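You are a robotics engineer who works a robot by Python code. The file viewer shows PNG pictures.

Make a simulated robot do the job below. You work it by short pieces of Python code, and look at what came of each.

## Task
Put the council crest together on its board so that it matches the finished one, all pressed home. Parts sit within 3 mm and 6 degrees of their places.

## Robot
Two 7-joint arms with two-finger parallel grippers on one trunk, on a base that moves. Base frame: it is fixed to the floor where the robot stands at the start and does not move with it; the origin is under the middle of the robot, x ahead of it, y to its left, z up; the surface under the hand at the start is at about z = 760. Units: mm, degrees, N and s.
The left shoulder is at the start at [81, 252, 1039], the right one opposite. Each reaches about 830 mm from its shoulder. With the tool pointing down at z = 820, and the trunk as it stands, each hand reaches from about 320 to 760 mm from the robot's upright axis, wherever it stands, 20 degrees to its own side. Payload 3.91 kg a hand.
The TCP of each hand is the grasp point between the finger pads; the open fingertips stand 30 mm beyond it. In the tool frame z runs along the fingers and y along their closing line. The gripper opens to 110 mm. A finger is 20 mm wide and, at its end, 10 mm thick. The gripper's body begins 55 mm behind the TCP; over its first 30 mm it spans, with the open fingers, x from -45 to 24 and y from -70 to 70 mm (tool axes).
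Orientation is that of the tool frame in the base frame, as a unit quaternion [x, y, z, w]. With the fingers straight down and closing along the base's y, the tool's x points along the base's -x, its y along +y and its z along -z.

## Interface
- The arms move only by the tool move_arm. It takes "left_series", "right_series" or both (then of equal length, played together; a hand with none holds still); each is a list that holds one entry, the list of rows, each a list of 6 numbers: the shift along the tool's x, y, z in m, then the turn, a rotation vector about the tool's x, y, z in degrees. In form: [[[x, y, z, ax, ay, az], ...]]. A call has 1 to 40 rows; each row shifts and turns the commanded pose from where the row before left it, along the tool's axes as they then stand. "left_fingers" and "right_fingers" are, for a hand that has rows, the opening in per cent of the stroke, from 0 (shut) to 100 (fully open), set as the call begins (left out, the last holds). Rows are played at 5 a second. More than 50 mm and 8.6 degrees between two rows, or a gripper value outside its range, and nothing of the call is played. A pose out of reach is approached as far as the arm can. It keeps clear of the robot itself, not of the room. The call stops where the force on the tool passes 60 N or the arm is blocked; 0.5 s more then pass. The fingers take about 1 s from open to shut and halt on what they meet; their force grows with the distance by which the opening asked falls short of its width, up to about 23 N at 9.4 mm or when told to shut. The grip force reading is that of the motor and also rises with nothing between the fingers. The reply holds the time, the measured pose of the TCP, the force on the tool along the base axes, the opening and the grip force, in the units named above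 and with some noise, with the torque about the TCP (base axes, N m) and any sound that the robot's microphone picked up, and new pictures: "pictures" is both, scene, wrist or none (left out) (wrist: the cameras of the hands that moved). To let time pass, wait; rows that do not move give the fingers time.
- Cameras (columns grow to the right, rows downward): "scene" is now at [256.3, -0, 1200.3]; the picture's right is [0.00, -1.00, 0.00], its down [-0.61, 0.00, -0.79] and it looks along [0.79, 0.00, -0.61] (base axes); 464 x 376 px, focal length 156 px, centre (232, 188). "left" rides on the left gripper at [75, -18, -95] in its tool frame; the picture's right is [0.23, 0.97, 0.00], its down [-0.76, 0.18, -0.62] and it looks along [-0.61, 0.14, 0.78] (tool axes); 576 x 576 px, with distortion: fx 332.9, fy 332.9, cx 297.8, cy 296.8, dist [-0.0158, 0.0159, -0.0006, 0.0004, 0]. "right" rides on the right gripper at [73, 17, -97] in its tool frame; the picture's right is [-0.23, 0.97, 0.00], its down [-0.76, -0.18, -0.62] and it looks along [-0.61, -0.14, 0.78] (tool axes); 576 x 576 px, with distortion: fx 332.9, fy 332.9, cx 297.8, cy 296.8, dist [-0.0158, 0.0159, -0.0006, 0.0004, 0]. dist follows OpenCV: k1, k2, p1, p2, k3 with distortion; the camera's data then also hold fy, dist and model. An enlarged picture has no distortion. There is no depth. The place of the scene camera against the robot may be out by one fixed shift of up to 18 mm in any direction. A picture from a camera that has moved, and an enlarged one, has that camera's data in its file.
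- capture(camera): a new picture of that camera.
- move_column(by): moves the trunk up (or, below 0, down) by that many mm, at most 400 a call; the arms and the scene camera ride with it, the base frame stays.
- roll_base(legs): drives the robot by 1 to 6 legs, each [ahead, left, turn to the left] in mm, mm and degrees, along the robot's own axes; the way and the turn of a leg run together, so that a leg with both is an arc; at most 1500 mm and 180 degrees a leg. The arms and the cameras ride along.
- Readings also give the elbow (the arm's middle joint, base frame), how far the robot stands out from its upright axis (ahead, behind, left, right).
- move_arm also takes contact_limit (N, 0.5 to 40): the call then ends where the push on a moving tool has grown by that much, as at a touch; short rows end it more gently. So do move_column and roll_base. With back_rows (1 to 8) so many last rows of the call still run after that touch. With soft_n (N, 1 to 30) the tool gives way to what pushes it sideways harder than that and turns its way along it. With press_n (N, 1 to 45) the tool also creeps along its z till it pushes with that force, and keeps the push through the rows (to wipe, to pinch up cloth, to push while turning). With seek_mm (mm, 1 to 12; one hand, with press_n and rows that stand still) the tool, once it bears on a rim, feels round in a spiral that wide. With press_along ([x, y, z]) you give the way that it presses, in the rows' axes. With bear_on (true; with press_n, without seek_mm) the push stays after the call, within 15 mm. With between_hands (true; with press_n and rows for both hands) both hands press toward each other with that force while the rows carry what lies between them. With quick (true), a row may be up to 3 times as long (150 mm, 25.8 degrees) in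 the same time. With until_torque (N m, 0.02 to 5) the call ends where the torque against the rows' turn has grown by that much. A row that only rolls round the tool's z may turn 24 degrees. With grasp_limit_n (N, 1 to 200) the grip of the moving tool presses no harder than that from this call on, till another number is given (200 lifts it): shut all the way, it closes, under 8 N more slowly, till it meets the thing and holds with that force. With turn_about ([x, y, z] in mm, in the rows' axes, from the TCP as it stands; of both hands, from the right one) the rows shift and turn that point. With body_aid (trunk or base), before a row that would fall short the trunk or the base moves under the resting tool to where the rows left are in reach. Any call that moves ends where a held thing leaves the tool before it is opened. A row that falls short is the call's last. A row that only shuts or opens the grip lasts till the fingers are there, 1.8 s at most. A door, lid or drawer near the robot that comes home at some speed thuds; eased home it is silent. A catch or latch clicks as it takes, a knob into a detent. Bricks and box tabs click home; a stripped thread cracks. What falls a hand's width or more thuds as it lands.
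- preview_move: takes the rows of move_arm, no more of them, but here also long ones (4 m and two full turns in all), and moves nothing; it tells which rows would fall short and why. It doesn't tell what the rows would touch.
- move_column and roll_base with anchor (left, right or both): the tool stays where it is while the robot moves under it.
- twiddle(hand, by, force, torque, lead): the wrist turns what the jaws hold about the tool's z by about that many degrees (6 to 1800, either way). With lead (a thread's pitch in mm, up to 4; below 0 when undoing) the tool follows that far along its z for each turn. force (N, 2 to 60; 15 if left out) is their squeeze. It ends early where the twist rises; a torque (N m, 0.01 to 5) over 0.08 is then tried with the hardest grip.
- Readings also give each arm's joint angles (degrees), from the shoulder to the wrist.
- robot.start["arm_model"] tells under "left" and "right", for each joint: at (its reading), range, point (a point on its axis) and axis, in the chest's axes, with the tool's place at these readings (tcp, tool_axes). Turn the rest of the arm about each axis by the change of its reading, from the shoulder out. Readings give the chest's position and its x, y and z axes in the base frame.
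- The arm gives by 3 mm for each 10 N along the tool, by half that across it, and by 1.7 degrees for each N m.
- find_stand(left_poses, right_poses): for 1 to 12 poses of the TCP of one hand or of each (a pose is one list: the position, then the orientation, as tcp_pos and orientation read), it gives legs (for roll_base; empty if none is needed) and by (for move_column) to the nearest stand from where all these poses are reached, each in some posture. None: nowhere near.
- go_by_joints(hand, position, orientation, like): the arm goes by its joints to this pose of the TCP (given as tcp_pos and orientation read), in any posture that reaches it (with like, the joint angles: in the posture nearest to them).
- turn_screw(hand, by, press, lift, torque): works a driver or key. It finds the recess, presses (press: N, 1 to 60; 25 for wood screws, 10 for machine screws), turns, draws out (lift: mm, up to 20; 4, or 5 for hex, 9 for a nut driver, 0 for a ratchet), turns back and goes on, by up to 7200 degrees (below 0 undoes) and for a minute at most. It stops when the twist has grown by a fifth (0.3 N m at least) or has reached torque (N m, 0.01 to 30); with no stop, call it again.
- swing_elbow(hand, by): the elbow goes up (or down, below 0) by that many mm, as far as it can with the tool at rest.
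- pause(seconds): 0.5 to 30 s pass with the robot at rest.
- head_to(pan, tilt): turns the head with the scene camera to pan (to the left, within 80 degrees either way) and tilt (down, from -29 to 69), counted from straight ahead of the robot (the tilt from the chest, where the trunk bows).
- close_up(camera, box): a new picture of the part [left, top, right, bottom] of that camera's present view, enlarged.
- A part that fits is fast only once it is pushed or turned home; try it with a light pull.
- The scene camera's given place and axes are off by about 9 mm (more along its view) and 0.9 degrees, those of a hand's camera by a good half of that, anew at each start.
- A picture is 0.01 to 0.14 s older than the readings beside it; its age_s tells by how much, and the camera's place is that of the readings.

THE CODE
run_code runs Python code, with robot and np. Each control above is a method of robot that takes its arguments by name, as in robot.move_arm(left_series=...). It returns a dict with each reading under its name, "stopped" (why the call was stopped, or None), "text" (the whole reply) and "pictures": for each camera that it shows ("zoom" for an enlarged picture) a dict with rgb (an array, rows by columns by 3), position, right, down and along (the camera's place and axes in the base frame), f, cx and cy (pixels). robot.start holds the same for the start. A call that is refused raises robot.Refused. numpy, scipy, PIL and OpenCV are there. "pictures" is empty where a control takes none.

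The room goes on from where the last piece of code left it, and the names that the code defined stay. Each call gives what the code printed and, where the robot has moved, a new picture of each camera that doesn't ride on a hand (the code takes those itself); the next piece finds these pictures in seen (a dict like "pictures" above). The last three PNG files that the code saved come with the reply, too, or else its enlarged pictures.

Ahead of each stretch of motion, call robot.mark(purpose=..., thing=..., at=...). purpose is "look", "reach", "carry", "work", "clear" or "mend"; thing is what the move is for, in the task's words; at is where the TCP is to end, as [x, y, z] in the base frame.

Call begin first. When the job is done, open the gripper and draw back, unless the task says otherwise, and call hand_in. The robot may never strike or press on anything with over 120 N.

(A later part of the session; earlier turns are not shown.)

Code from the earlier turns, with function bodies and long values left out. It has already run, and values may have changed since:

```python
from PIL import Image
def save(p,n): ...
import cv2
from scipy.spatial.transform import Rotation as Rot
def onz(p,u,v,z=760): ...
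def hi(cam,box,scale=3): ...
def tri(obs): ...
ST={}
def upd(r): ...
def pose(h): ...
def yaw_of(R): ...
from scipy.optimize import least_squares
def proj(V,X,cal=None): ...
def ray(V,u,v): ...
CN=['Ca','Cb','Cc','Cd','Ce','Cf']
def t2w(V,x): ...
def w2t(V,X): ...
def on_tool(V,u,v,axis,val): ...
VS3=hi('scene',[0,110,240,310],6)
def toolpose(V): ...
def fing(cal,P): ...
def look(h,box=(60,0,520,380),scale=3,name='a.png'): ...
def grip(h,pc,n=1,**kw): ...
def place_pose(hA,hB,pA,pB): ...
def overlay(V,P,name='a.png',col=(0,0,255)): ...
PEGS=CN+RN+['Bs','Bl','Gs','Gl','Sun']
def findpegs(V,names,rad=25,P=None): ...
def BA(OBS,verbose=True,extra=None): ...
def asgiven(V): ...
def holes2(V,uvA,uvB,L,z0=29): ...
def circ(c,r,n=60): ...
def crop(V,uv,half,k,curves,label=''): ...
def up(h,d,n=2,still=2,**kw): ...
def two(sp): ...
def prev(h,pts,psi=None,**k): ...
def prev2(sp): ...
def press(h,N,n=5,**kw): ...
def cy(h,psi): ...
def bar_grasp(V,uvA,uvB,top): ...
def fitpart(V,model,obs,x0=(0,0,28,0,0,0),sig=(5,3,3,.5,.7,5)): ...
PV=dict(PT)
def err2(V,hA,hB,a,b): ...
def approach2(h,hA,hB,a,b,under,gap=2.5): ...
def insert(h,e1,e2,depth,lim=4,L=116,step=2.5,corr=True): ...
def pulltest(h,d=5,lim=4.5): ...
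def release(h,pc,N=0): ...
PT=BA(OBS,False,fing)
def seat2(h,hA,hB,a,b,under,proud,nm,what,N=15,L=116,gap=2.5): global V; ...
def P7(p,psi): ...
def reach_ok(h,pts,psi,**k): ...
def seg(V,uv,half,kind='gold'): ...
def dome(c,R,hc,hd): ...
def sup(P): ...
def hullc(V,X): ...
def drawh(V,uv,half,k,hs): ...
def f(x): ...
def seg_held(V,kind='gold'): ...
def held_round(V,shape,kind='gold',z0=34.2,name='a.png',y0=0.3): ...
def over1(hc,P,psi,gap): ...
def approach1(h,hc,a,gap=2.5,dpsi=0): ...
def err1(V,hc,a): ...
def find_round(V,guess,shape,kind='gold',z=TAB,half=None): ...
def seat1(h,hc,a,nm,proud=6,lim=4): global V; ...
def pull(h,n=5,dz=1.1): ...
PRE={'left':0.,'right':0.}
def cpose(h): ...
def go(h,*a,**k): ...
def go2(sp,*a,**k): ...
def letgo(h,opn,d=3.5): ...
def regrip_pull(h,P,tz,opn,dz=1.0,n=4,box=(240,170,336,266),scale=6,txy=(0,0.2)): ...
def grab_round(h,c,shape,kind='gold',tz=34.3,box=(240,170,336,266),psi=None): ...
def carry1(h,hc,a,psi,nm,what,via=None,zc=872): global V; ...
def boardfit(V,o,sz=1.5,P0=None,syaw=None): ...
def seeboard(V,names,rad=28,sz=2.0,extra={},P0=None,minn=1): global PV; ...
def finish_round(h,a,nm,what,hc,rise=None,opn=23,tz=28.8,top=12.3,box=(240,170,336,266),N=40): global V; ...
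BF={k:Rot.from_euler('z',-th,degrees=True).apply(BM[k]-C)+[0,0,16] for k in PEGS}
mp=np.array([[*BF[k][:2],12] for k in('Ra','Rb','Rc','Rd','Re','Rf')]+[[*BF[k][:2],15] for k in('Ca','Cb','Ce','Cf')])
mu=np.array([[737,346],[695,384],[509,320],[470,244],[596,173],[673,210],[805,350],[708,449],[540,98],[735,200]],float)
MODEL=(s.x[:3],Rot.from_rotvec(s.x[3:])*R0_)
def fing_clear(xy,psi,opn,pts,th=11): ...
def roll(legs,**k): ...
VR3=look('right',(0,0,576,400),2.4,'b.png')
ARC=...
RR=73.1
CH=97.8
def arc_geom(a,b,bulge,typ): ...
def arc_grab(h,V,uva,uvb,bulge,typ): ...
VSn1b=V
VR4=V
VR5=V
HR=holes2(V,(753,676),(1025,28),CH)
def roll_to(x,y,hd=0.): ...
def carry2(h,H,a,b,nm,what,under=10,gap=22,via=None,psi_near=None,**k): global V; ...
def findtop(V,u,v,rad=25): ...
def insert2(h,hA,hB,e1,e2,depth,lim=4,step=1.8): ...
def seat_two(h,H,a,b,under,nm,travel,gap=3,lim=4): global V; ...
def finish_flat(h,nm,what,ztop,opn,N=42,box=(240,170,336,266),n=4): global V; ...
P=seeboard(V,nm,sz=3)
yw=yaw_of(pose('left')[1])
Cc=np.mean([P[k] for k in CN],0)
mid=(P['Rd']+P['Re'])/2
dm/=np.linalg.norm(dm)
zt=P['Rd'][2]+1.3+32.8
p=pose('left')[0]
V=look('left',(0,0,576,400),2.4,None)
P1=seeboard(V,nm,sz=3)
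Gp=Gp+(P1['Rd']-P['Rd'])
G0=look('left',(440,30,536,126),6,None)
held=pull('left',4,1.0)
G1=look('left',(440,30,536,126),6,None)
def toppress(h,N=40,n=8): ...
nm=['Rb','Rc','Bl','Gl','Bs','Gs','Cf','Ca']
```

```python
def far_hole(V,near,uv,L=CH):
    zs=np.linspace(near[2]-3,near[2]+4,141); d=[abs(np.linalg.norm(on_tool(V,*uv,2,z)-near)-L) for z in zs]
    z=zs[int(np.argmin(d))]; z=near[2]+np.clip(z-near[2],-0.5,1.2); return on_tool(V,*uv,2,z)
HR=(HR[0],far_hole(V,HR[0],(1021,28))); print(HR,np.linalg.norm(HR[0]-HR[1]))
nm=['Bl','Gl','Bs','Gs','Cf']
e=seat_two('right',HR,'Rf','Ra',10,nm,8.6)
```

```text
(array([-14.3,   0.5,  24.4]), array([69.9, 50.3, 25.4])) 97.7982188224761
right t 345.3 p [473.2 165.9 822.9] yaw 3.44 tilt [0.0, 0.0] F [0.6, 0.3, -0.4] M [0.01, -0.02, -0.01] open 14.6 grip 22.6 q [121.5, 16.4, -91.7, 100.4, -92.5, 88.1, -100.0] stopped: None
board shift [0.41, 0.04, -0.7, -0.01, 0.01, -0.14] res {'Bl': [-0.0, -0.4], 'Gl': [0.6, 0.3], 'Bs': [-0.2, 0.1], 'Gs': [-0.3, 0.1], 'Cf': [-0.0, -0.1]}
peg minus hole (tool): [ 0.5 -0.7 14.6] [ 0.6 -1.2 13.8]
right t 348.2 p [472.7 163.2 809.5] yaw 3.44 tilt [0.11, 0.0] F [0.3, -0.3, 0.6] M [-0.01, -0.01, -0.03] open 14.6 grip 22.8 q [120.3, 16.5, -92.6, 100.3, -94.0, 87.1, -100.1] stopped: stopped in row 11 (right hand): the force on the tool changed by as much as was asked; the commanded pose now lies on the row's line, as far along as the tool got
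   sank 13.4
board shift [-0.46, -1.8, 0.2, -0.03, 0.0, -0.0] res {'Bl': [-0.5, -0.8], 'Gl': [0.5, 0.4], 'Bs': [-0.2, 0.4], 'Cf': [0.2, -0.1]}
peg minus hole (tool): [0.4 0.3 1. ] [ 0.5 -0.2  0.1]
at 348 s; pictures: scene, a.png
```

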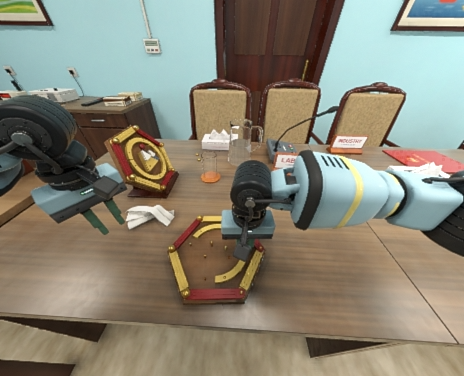

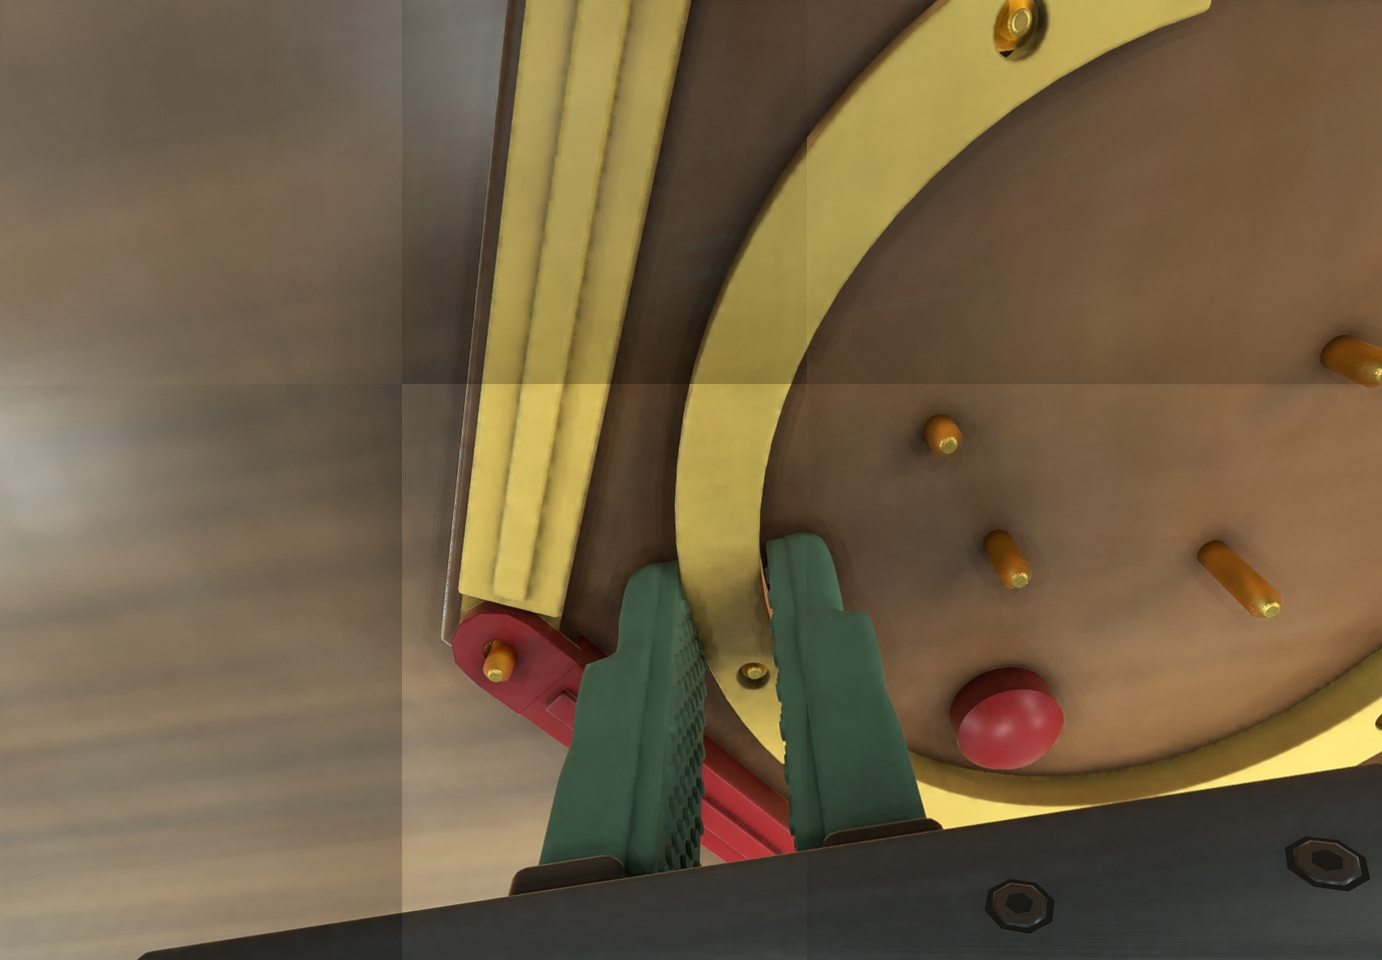

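```python
robot.mark(purpose='work',thing='press the lower right ring arc home',at=[473,163,809])
r=press('right',16,5)
V=look('right',(0,0,576,400),2.4,None); seeboard(V,nm,sz=4); err2(V,*HR,'Rf','Ra'); PT.update({k:PV[k] for k in PEGS})
robot.mark(purpose='clear',thing='lower right ring arc',at=[440,-110,915])
r=release('right',20,16)
# blue
bp=dict(bs=((377,194),(227,225)),bl=((254,66),(33,44)),lr=((429,292),(312,356)),lr0=((441,283),(333,342)))
for k,(a,b) in bp.items(): print(k,tri([(VR4,a),(VR5,b)]))
for z in(764,765,766,767): print(z,[round(np.linalg.norm(onz(V_,*a,z)-onz(V_,*b,z)),2) for V_,a,b in((VR4,(377,194),(254,66)),(VR5,(227,225),(33,44)),(VR3,(915,84),(840,21)))])
def height(V,top,bot,z0):
    B=onz(V,*bot,z0); o,d=ray(V,*top); t=((B-o)[:2]@d[:2])/(d[:2]@d[:2]); return (o+t*d)[2]-z0
print('blue h',height(VR5,(312,356),(333,342),757.5),height(VR4,(429,292),(441,283),757.5),'gold h',height(VR4,(157,747),(186,717),757.5),'layer',height(VR4,(170,734),(186,717),757.5))
print('snow1 h',height(VSn1b,(258,300),(281,286),757.5),height(VSn1b,(497,384),(509,365),757.5),'snow2 h',height(VR4,(44,862),(59,845),757.5))
# model face, rectified at several heights
def rect(V,z,k=8,half=70):
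    uu,vv=np.meshgrid(np.arange(2*half*k),np.arange(2*half*k)); X=np.c_[(half-vv.ravel()/k),(half-uu.ravel()/k),np.full(uu.size,z)]
    q=proj(V,MODEL[1].apply(X)+MODEL[0]).reshape(uu.shape+(2,)).astype(np.float32)
    im=cv2.remap(V['rgb'],q[...,0],q[...,1],cv2.INTER_CUBIC)
    for n in('Bs','Bl','Gs','Gl','Sun'): cv2.drawMarker(im,(int((half-BF[n][1])*k),int((half-BF[n][0])*k)),(0,0,255),cv2.MARKER_CROSS,15,1)
    return im
mp[:6,2]=10
s=least_squares(lambda x:(proj(VS3,(Rot.from_rotvec(x[3:])*MODEL[1]).apply(mp)+x[:3])-mu).ravel(),np.r_[MODEL[0],0,0,0]); MODEL=(s.x[:3],Rot.from_rotvec(s.x[3:])*MODEL[1]); print(np.round(s.fun,1))
Image.fromarray(np.hstack([rect(VS3,z,6,60) for z in(16,22)])).save('a.png')
Image.fromarray(np.hstack([rect(VS3,z,6,60) for z in(8,14)])).save('b.png')
```

```text
right t 349.6 p [472.6 163.2 809.3] yaw 3.44 tilt [0.01, -0.46] F [-1.6, -2.3, 16.9] M [-0.06, 0.03, 0.01] open 14.6 grip 23.1 q [120.2, 16.5, -92.6, 100.3, -94.3, 87.0, -100.1] stopped: None
board shift [0.06, 0.01, 0.02, -0.01, 0.0, 0.02] res {'Bl': [-0.3, -0.7], 'Gl': [0.3, 0.2], 'Bs': [0.1, 0.5], 'Cf': [-0.0, -0.1]}
peg minus hole (tool): [0.4 0.2 0.9] [ 0.5 -0.3 -0.6]
right t 350.2 p [474.6 164.1 808.7] yaw 3.90 tilt [-0.0, 0.11] F [0.3, -0.5, 0.1] M [-0.02, 0.0, 0.01] open 22.4 grip 0.0 q [120.1, 16.3, -92.5, 100.1, -93.9, 87.2, -100.6] stopped: None
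bs (array([ 396.1, -838.3,  772.3]), [0.1, 0.1])
bl (array([ 383.2, -859. ,  770.7]), [0.2, 0.2])
lr (array([ 410. , -828.6,  771.8]), [0.1, 0.1])
lr0 (array([ 409.3, -828. ,  765.7]), [0.1, 0.1])
764 [np.float64(25.02), np.float64(25.26), np.float64(24.81)]
765 [np.float64(24.88), np.float64(25.06), np.float64(24.72)]
766 [np.float64(24.74), np.float64(24.86), np.float64(24.63)]
767 [np.float64(24.6), np.float64(24.66), np.float64(24.53)]
blue h 8.191573492085467 8.817564176136557 gold h 14.27562851044263 layer 8.187479589953455
snow1 h 7.974369176698133 9.385830980456035 snow2 h 7.606944882522157
[-0.7 -0.   0.3 -0.3 -0.6  0.2  0.7 -0.5 -0.8  0.4 -0.2  0.7  0.3  0.1  0.2  0.3  0.4  0.   0.4 -0.9]
at 350 s; pictures: scene, a.png, b.png
```

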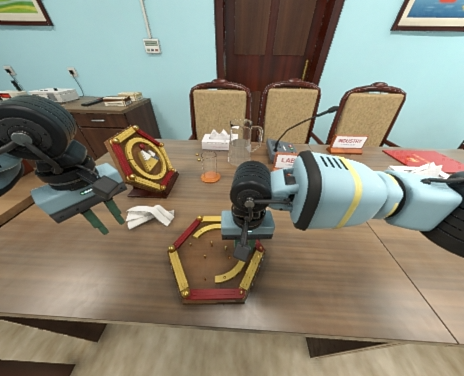

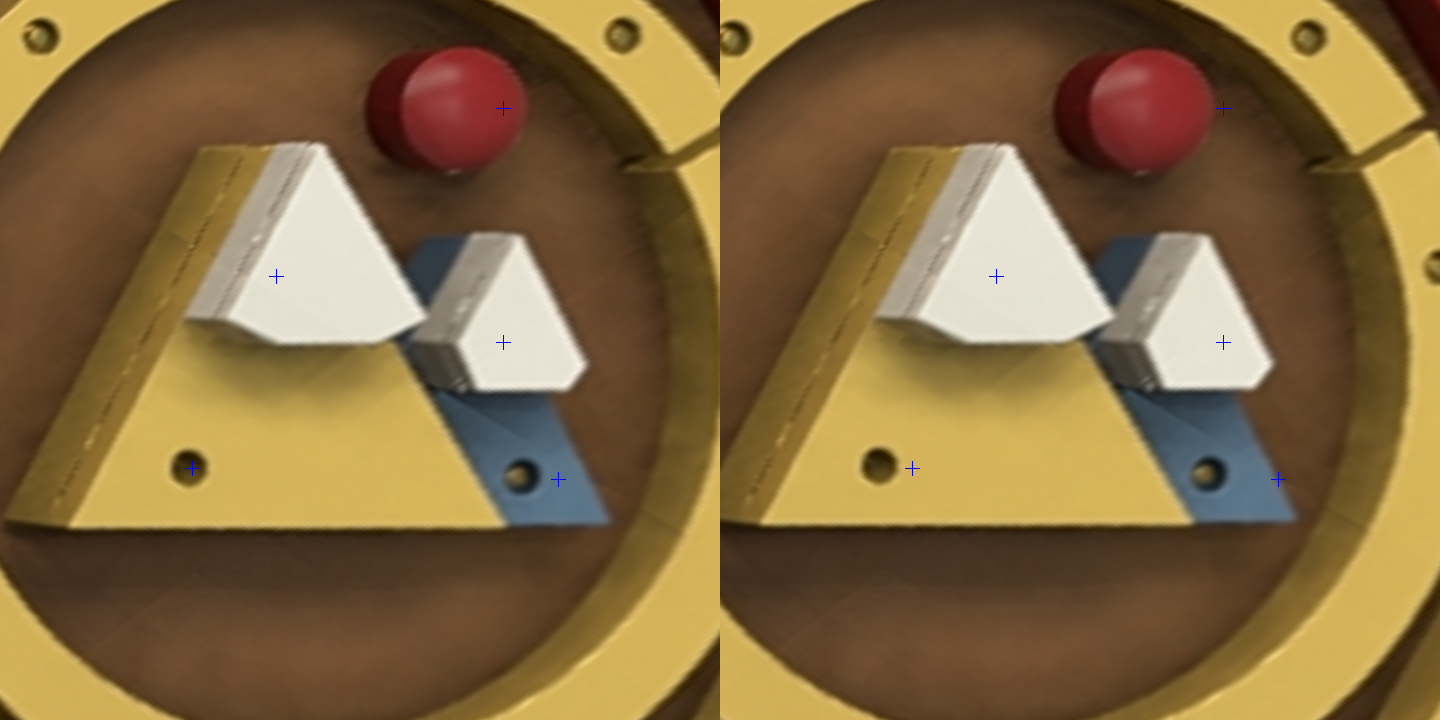

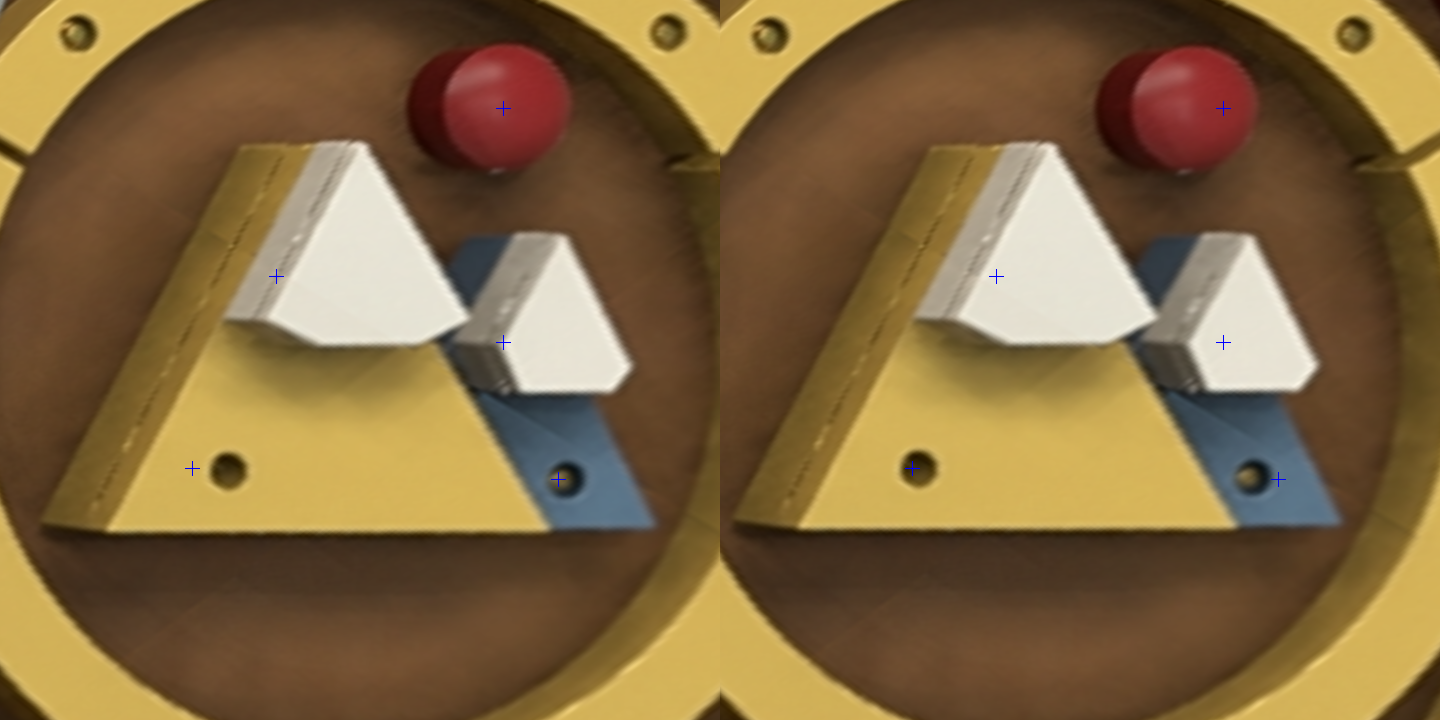

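```python
p=pose('right')[0]; print(p,pose('left')[0])
robot.mark(purpose='clear',thing='lower right ring arc',at=[440,-110,915])
pts=[(p[0],p[1],852),(p[0]-10,p[1]-60,895),(440,-110,915)]
if reach_ok('right',pts,-20): go('right',pts,-20,fingers=55)
print(arc_geom(*ARC['A'],(-1,0),-1))
print(robot.find_stand(left_poses=[P7((650,-567,792),50),P7((650,-567,860),50)],right_poses=[P7((385,-850,792),0),P7((385,-850,860),0)])['text'])
print(robot.find_stand(left_poses=[P7((1017,410,792),0),P7((964,389,792),0),P7((1017,410,860),0)])['text'])
print(robot.find_stand(right_poses=[P7((1017,410,792),0),P7((964,389,792),0),P7((1017,410,860),0)])['text'])
print({k:v for k,v in ST.items()})
```

```text
[474.6 164.1 808.7] [459.5 464.1 906.5]
right t 353.0 p [ 437.4 -110.2  916.5] yaw -19.70 tilt [0.09, -0.13] F [-0.2, 0.4, 0.1] M [-0.02, 0.03, 0.01] open 60.2 grip 0.1 q [129.8, 63.1, -83.3, 121.5, -81.6, 98.8, -101.5] stopped: None
(array([ 649.6, -567.1]), np.float64(49.09910011271498), np.float64(768.0))
legs: [[75.0, -750.0, 0.0], [0.0, 0.0, -15.0]]
by: 0.0
legs: None
by: None
legs: [[1125.0, 1050.0, 0.0], [0.0, 0.0, -30.0]]
by: -100.0
{'stopped': None, 'time_s': 353.0, 'left_tcp_pos': [459.4, 464.1, 906.5], 'left_orientation': [-0.463, 0.886, 0.001, -0.001], 'left_contact_force': [-0.4, -0.6, -0.4], 'left_moment': [0.0, -0.04, 0.01], 'left_opening': 22.1, 'left_gripper_force': 0.1, 'left_joint angles': [118.5, 59.6, -71.9, 118.5, -85.9, 103.2, -65.2], 'left_elbow': [284.2, 707.7, 1024.5], 'right_tcp_pos': [437.4, -110.2, 916.5], 'right_orientation': [0.171, 0.985, -0.001, 0.001], 'right_contact_force': [-0.2, 0.4, 0.1], 'right_moment': [-0.02, 0.03, 0.01], 'right_opening': 60.2, 'right_gripper_force': 0.1, 'right_joint angles': [129.8, 63.1, -83.3, 121.5, -81.6, 98.8, -101.5], 'right_elbow':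 [256.4, -353.8, 1054.5], 'trunk travel left (down, up)': [-299.0, 216.0], 'robot x, y, heading': [-0.8, 188.7, -0.8], 'stands out': [514.0, 316.0, 597.0, 604.0], 'chest position': [66.4, 184.9, 1044.0], 'chest axes': [[0.8299, -0.0086, -0.5579], [0.0104, 0.9999, 0.0001], [0.5578, -0.0059, 0.8299]], 'head pan, tilt': [2.7, 40.6], 'arm_model': {'left': {'at': [132.35, 39.32, -65.94, 109.15, -72.51, 115.16, -104.71], 'range': [[-66.0, 170.0], [-23.0, 147.0], [-147.0, 147.0], [2.0, 144.0], [-164.0, 164.0], [-115.0, 115.0], [-172.0, 172.0]], 'point': [[20.0, 182.0, 0.0], [20.0, 252.0, 0.0], [77.1, 315.3, 52.0], [214.9, 441.7, 194.2], [228.4, 366.7, 263.1], [219.4, 183.8, 363.8], [249.8, 183.8, 318.0]], 'axis': [[0.0, -1.0, 0.0], [-0.6736, 0.0, 0.7391], [-0.5718, -0.6336, -0.5211], [0.806, -0.3154, -0.5008], [0.0431, 0.8752, -0.4818], [0.8053, 0.2551, 0.5352], [-0.5535, 0.0, 0.8328]], 'slides': [False, False, False, False, False, False, False], 'tcp': [324.5, 183.8, 205.5], 'tool_axes': [[-0.8328, -0.0012, -0.5535], [-0.0011, 1.0, -0.0007], [0.5535, 0.0, -0.8328]]}, 'right': {'at': [140.76, 28.51, -59.75, 116.42, -56.5, 115.16, -80.23], 'range': [[-66.0, 170.0], [-23.0, 147.0], [-147.0, 147.0], [2.0, 144.0], [-164.0, 164.0], [-115.0, 115.0], [-172.0, 172.0]], 'point': [[20.0, -182.0, 0.0], [20.0, -252.0, 0.0], [75.5, -299.7, 68.0], [201.1, -388.1, 245.6], [178.6, -303.1, 298.8], [102.7, -116.7, 354.9], [133.2, -116.7, 309.2]], 'axis': [[0.0, -1.0, 0.0], [0.7746, 0.0, -0.6325], [0.5558, -0.4774, 0.6806], [-0.8212, -0.4427, 0.3601], [-0.3632, 0.8922, 0.2685], [-0.8203, -0.1695, -0.5462], [0.5543, -0.0004, -0.8323]], 'slides': [False, False, False, False, False, False, False], 'tcp': [208.0, -116.8, 196.8], 'tool_axes': [[-0.8323, 0.0001, -0.5543], [0.0003, 1.0, -0.0003], [0.5543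, -0.0004, -0.8323]]}}, "left joints allow a turn about the tool's z of": [100.0, -230.0], 'left_mean force': [-0.03, -0.03, 0.03], 'right_mean force': [-0.79, -2.07, 13.67], 'cut short': 'leg 1', 'a touch in row 7; it went on from row 9': '', 'stopped in row 9 (left hand)': "the force on the tool changed by as much as was asked; the commanded pose now lies on the row's line, as far along as the tool got", 'stopped in row 11 (left hand)': "the force on the tool changed by as much as was asked; the commanded pose now lies on the row's line, as far along as the tool got", "right joints allow a turn about the tool's z of": [270.0, -70.0], 'stopped in row 7 (left hand)': "the force on the tool changed by as much as was asked; the commanded pose now lies on the row's line, as far along as the tool got", 'stopped in row 11 (right hand)': "the force on the tool changed by as much as was asked; the commanded pose now lies on the row's line, as far along as the tool got", 'right hand out of reach, approached as far as the arm can': "row 10 (row 10: the arm would meet the robot's body; short by 12.0 mm and 1.0 degrees)", 'stopped in row 9 (right hand)': "the force on the tool changed by as much as was asked; the commanded pose now lies on the row's line, as far along as the tool got", 'heard': 'snap', 'stopped in row 5 (left hand)': "the force on the tool changed by as much as was asked; the commanded pose now lies on the row's line, as far along as the tool got", 'stopped in row 4 (left hand)': "the force on the tool changed by as much as was asked; the commanded pose now lies on the row's line, as far along as the tool got", 'stopped in row 8 (right hand)': "the force on the tool changed by as much as was asked; the commanded pose now lies on the row's line, as far along as the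 tool got", 'stopped in row 10 (left hand)': "the force on the tool changed by as much as was asked; the commanded pose now lies on the row's line, as far along as the tool got"}
at 353 s; pictures: scene
```

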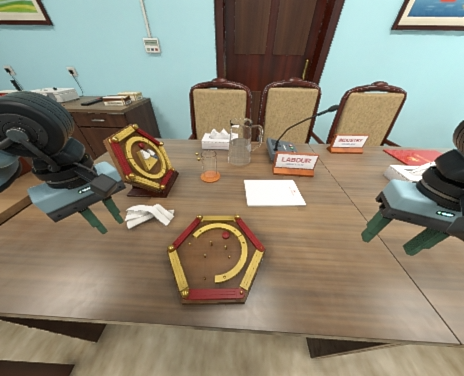

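```python
for n in ['VS3','VS5','VS6','VR3','VR4','VR5','VSn1','VSn1z','VSn1b']:
    v=globals()[n]; print(n,v['rgb'].shape,v.get('cam'),np.round(v['position']),np.round(v['along'],2),round(v['f']))
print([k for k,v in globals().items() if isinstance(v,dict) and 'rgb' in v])
save(VR3,'a.png'); save(VR4,'b.png'); save(VR5,'c.png')
```

```text
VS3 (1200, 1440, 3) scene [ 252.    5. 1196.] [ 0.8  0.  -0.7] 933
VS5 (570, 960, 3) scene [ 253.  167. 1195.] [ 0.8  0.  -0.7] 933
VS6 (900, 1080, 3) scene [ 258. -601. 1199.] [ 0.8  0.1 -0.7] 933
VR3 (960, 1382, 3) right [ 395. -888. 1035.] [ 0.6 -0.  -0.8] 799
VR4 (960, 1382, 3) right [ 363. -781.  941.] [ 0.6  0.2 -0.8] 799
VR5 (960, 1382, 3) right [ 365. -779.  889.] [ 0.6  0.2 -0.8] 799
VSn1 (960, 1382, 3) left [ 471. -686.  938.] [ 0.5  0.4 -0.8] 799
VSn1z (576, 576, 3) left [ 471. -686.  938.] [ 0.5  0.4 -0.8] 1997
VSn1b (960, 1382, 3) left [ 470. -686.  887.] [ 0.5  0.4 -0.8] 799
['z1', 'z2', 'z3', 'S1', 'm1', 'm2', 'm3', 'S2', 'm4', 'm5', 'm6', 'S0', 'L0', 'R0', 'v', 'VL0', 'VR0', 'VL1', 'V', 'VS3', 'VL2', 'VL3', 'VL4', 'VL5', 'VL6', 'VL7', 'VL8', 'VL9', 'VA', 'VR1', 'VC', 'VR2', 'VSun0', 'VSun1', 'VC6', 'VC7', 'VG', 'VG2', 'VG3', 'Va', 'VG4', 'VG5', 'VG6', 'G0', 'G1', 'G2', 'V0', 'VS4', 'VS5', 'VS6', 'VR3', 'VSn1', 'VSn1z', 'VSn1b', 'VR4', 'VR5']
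at 353 s; pictures: a.png, b.png, c.png
```

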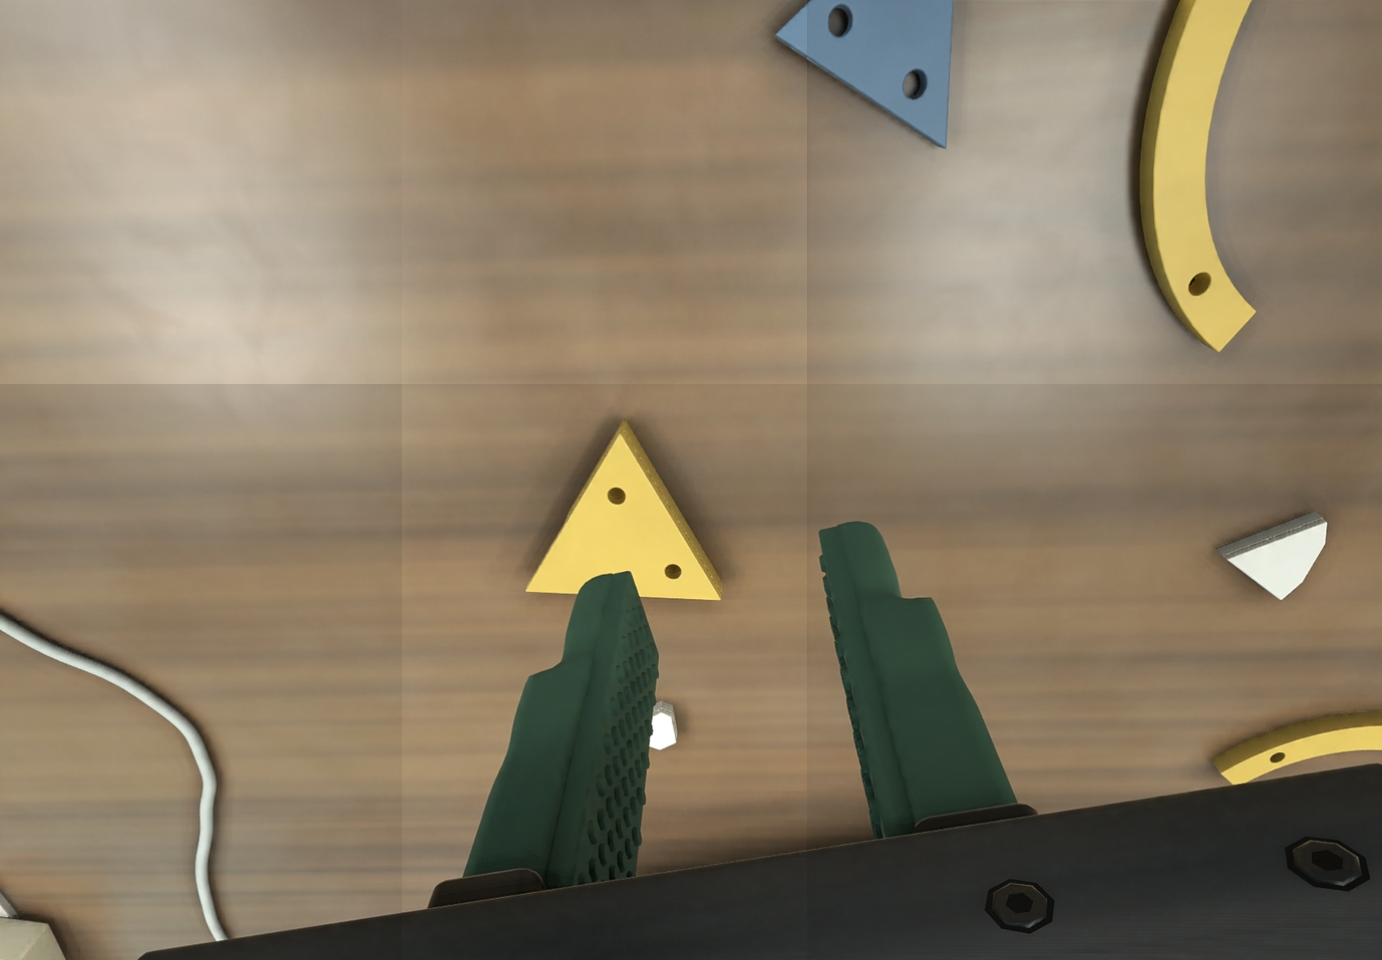

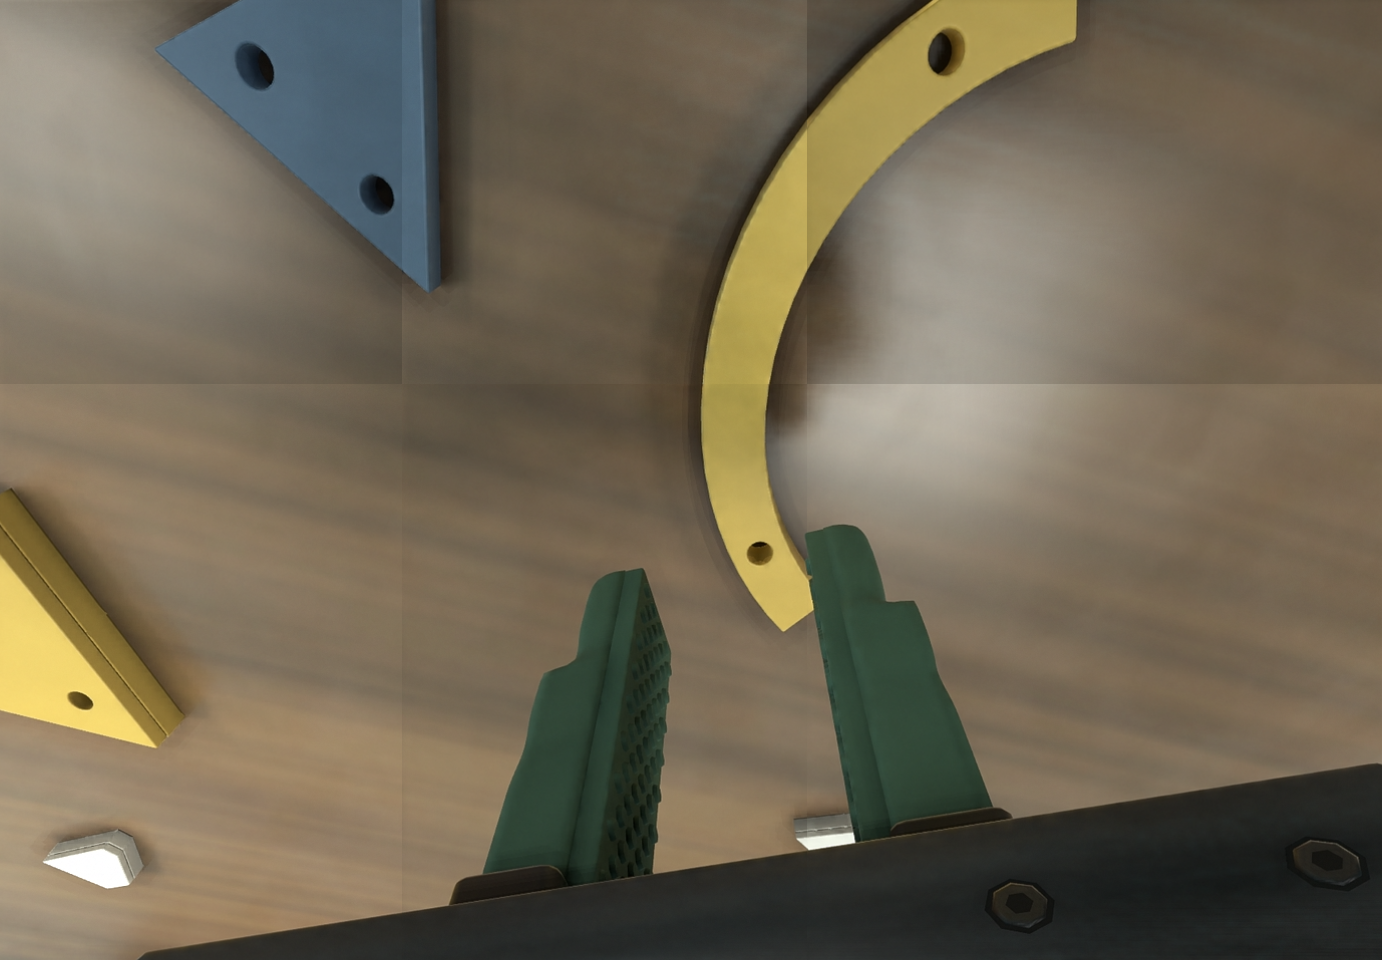

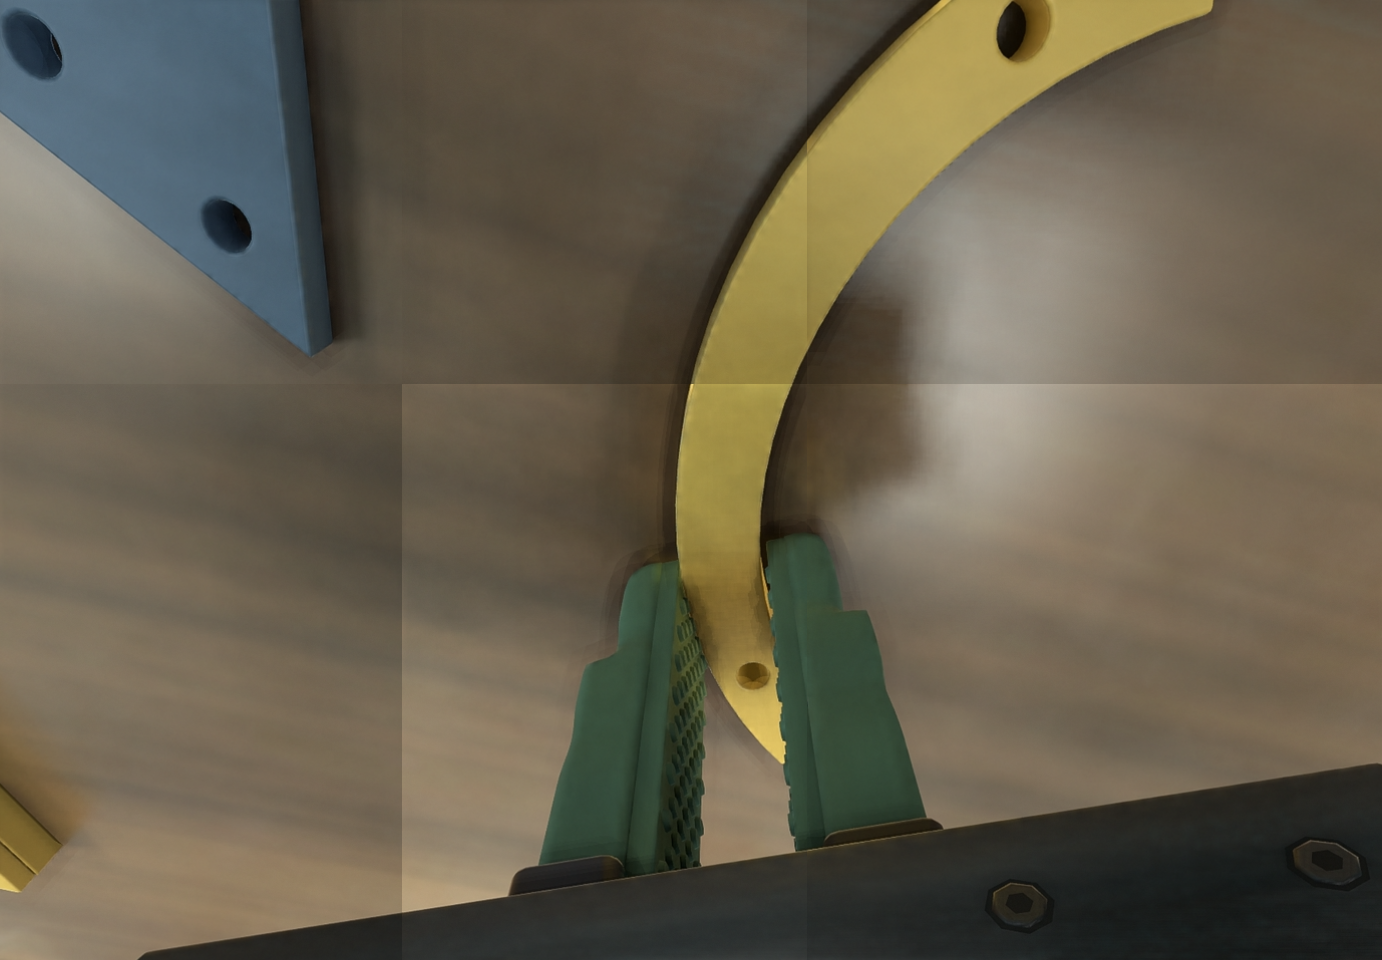

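```python
for by in (-650,-700,-750):
    y=188.7+(-850-by)
    print(by); prev('right',[(385,y,860),(385,y,792)],66)
    y=188.7+(-567-by)
    prev('left',[(650,y,860),(650,y,792)],49)
prev('right',[(452,217,860),(452,217,810)],34.5)
```

```text
-650
every row is in reach
every row is in reach
-700
every row is in reach
every row is in reach
-750
every row is in reach
every row is in reach
every row is in reach
at 353 s; pictures: scene
```

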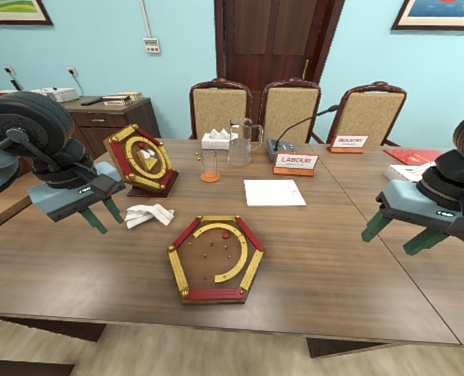

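```python
VB7=hi('scene',(160,205,280,310),6); save(VB7,'b.png')
robot.mark(purpose='reach',thing='last ring arc and blue mountain',at=[650,-567,792])
roll_to(0,-665,0)
VS7=hi('scene',(160,190,380,360),6); save(VS7,'a.png')
```

```text
left t 360.8 p [ 458.5 -391.3  906. ] yaw 55.54 tilt [-0.26, -0.01] F [-0.6, 0.0, 0.4] M [0.01, 0.01, 0.01] open 22.1 grip 0.0 q [118.5, 59.5, -71.9, 118.5, -85.9, 103.2, -65.2] stopped: None
right t 360.8 p [ 441.7 -965.5  914.6] yaw -19.45 tilt [0.21, -0.15] F [0.3, 0.6, -0.3] M [-0.01, 0.02, -0.04] open 60.2 grip 0.2 q [129.8, 63.0, -83.4, 121.5, -81.6, 98.9, -101.5] stopped: None
[4.7, -676.3, -0.3] [68.0, -675.1, 1045.4]
at 361 s; pictures: scene, b.png, a.png
```

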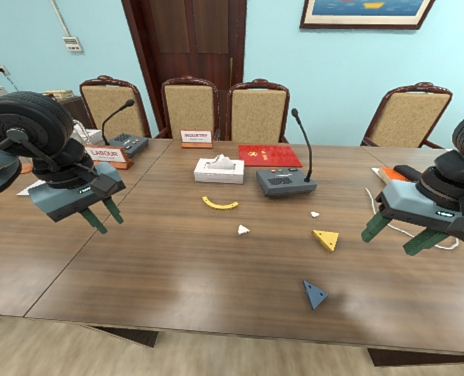

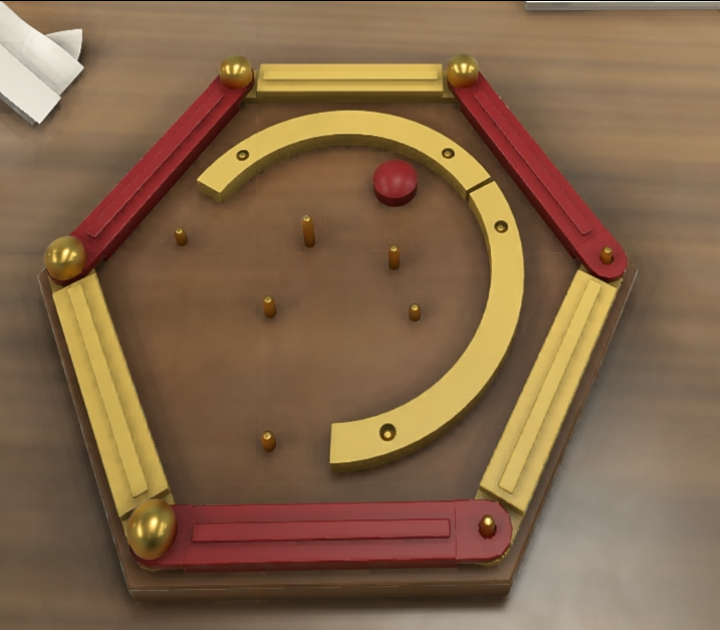

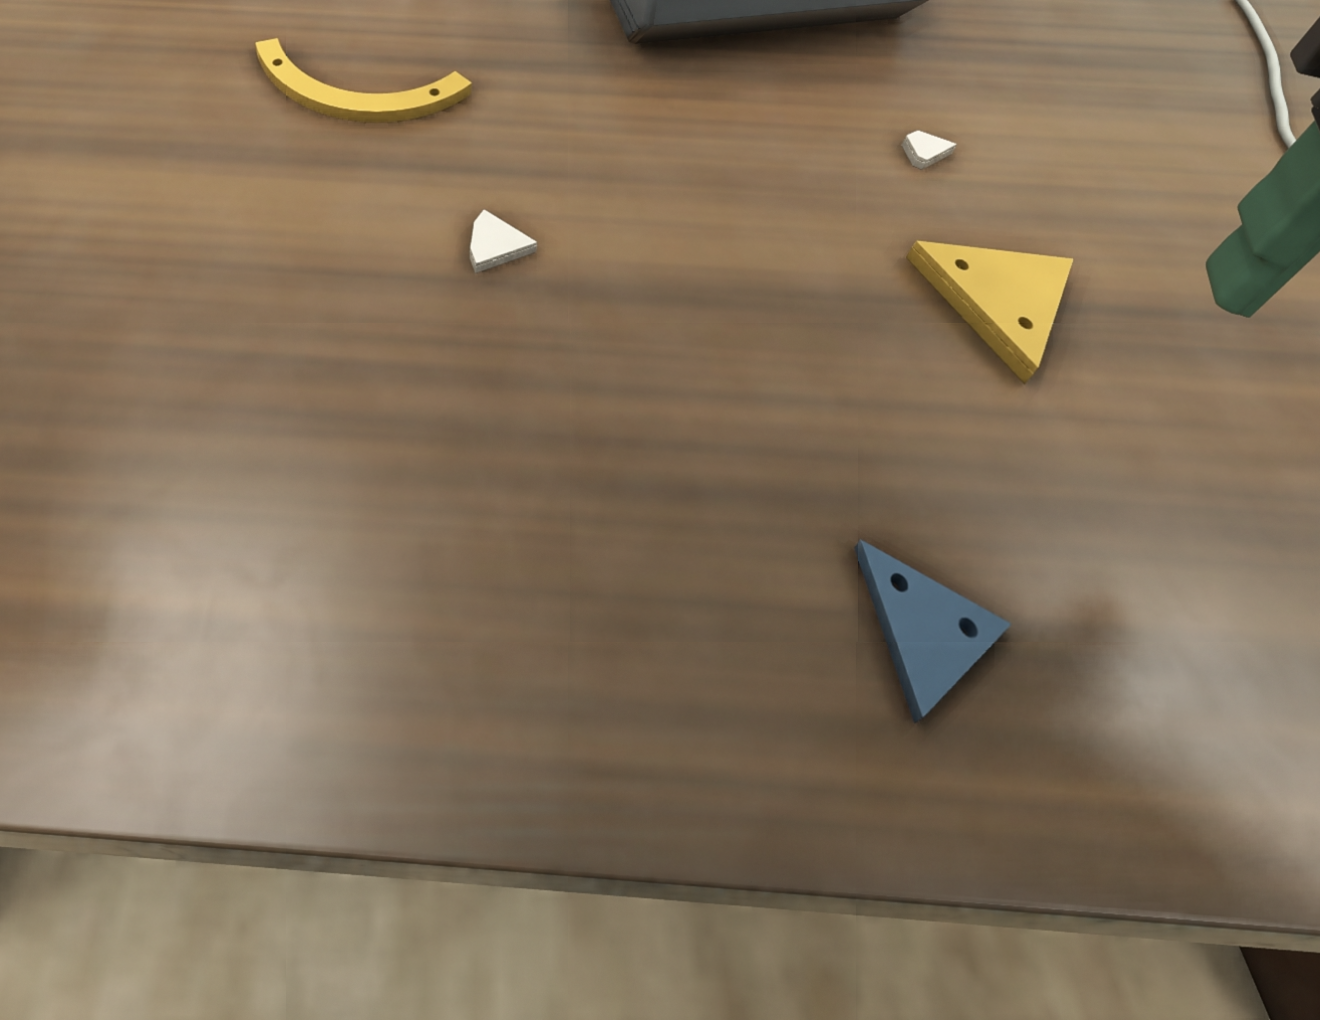

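```python
B={k:onz(VS7,*uv,765.7) for k,uv in dict(ap=(861,541),lr=(1009,626),ll=(920,715),Bl=(899,582),Bs=(968,627)).items()}
print(B, [np.linalg.norm(B[a]-B[b]) for a,b in (('ap','lr'),('lr','ll'),('ll','ap'),('Bl','Bs'))])
print(onz(VS7,277,62,767.6),onz(VS7,434,92,767.6),ARC['A'])
def tri_grip(a,b,c):
    """flat side a-b against corner c: grip point, direction from the side to the corner, width"""
    d=(b-a)[:2]/np.linalg.norm((b-a)[:2]); n=np.array([-d[1],d[0]]); w=(c-a)[:2]@n
    if w<0: n,w=-n,-w
    return c[:2]-n*w/2,np.degrees(np.arctan2(n[1],n[0])),w
gb,ang,w=tri_grip(B['ap'],B['lr'],B['ll']); print(gb,ang,w)
psib=ang-90
ga,psia,_=arc_geom(*ARC['A'],(-1,0),-1)
sp={'left':dict(pts=[(600,-520,885),(ga[0],ga[1],845)],psi=psia,fingers=30),'right':dict(pts=[(gb[0]+8,gb[1]-20,875),(gb[0],gb[1],845)],psi=psib,fingers=60)}
prev2(sp)
```

```text
{'ap': array([ 412.1, -833.3,  765.7]), 'lr': array([ 385.8, -880.1,  765.7]), 'll': array([ 356.6, -837.3,  765.7]), 'Bl': array([ 398.3, -843.7,  765.7]), 'Bs': array([ 384.6, -864.6,  765.7])} [np.float64(53.64131908979646), np.float64(51.794274585864116), np.float64(55.58108486922231), np.float64(24.97429061975461)]
[ 661.2 -556.   767.6] [ 642.6 -652.5  767.6] [array([ 660.8, -556.5,  768. ]), array([ 642.2, -653. ,  768. ])]
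[ 376.8 -848.7] 150.67719102498805 46.39223457783923
every row is in reach
at 361 s; pictures: scene
```

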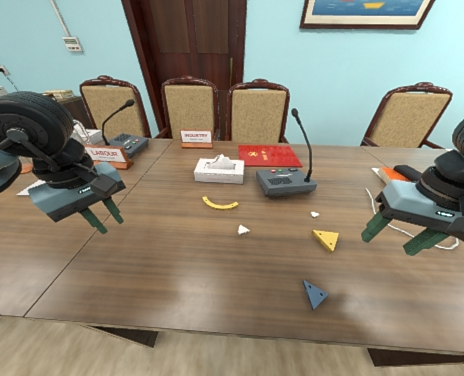

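```python
go2(sp,still=1)
VLa=look('left',(0,0,576,400),2.4,'a.png'); VRb=look('right',(0,0,576,400),2.4,'b.png')
print([proj(VLa,p) for p in ARC['A']]); print({k:proj(VRb,p) for k,p in B.items()})
```

```text
left t 364.0 p [ 649.1 -566.1  845.2] yaw 49.39 tilt [0.0, 0.0] F [-0.1, -0.2, -0.1] M [0.02, -0.02, -0.04] open 33.3 grip 0.1 q [118.8, 14.6, -79.0, 61.3, -99.1, 96.0, -84.8] stopped: None
right t 364.0 p [ 376.7 -848.3  847.1] yaw 60.77 tilt [0.0, 0.0] F [-0.3, 0.6, 0.1] M [0.0, -0.03, -0.02] open 66.4 grip 0.0 q [121.4, 47.8, -86.1, 135.0, -89.9, 92.6, -153.7] stopped: None
[array([702.8, 525.4]), array([522.9, -15.1])]
{'ap': array([668.3, 614.8]), 'lr': array([604.2, 412. ]), 'll': array([827.1, 464. ]), 'Bl': array([678.5, 556.2]), 'Bs': array([657.6, 459. ])}
at 364 s; pictures: scene, a.png, b.png
```

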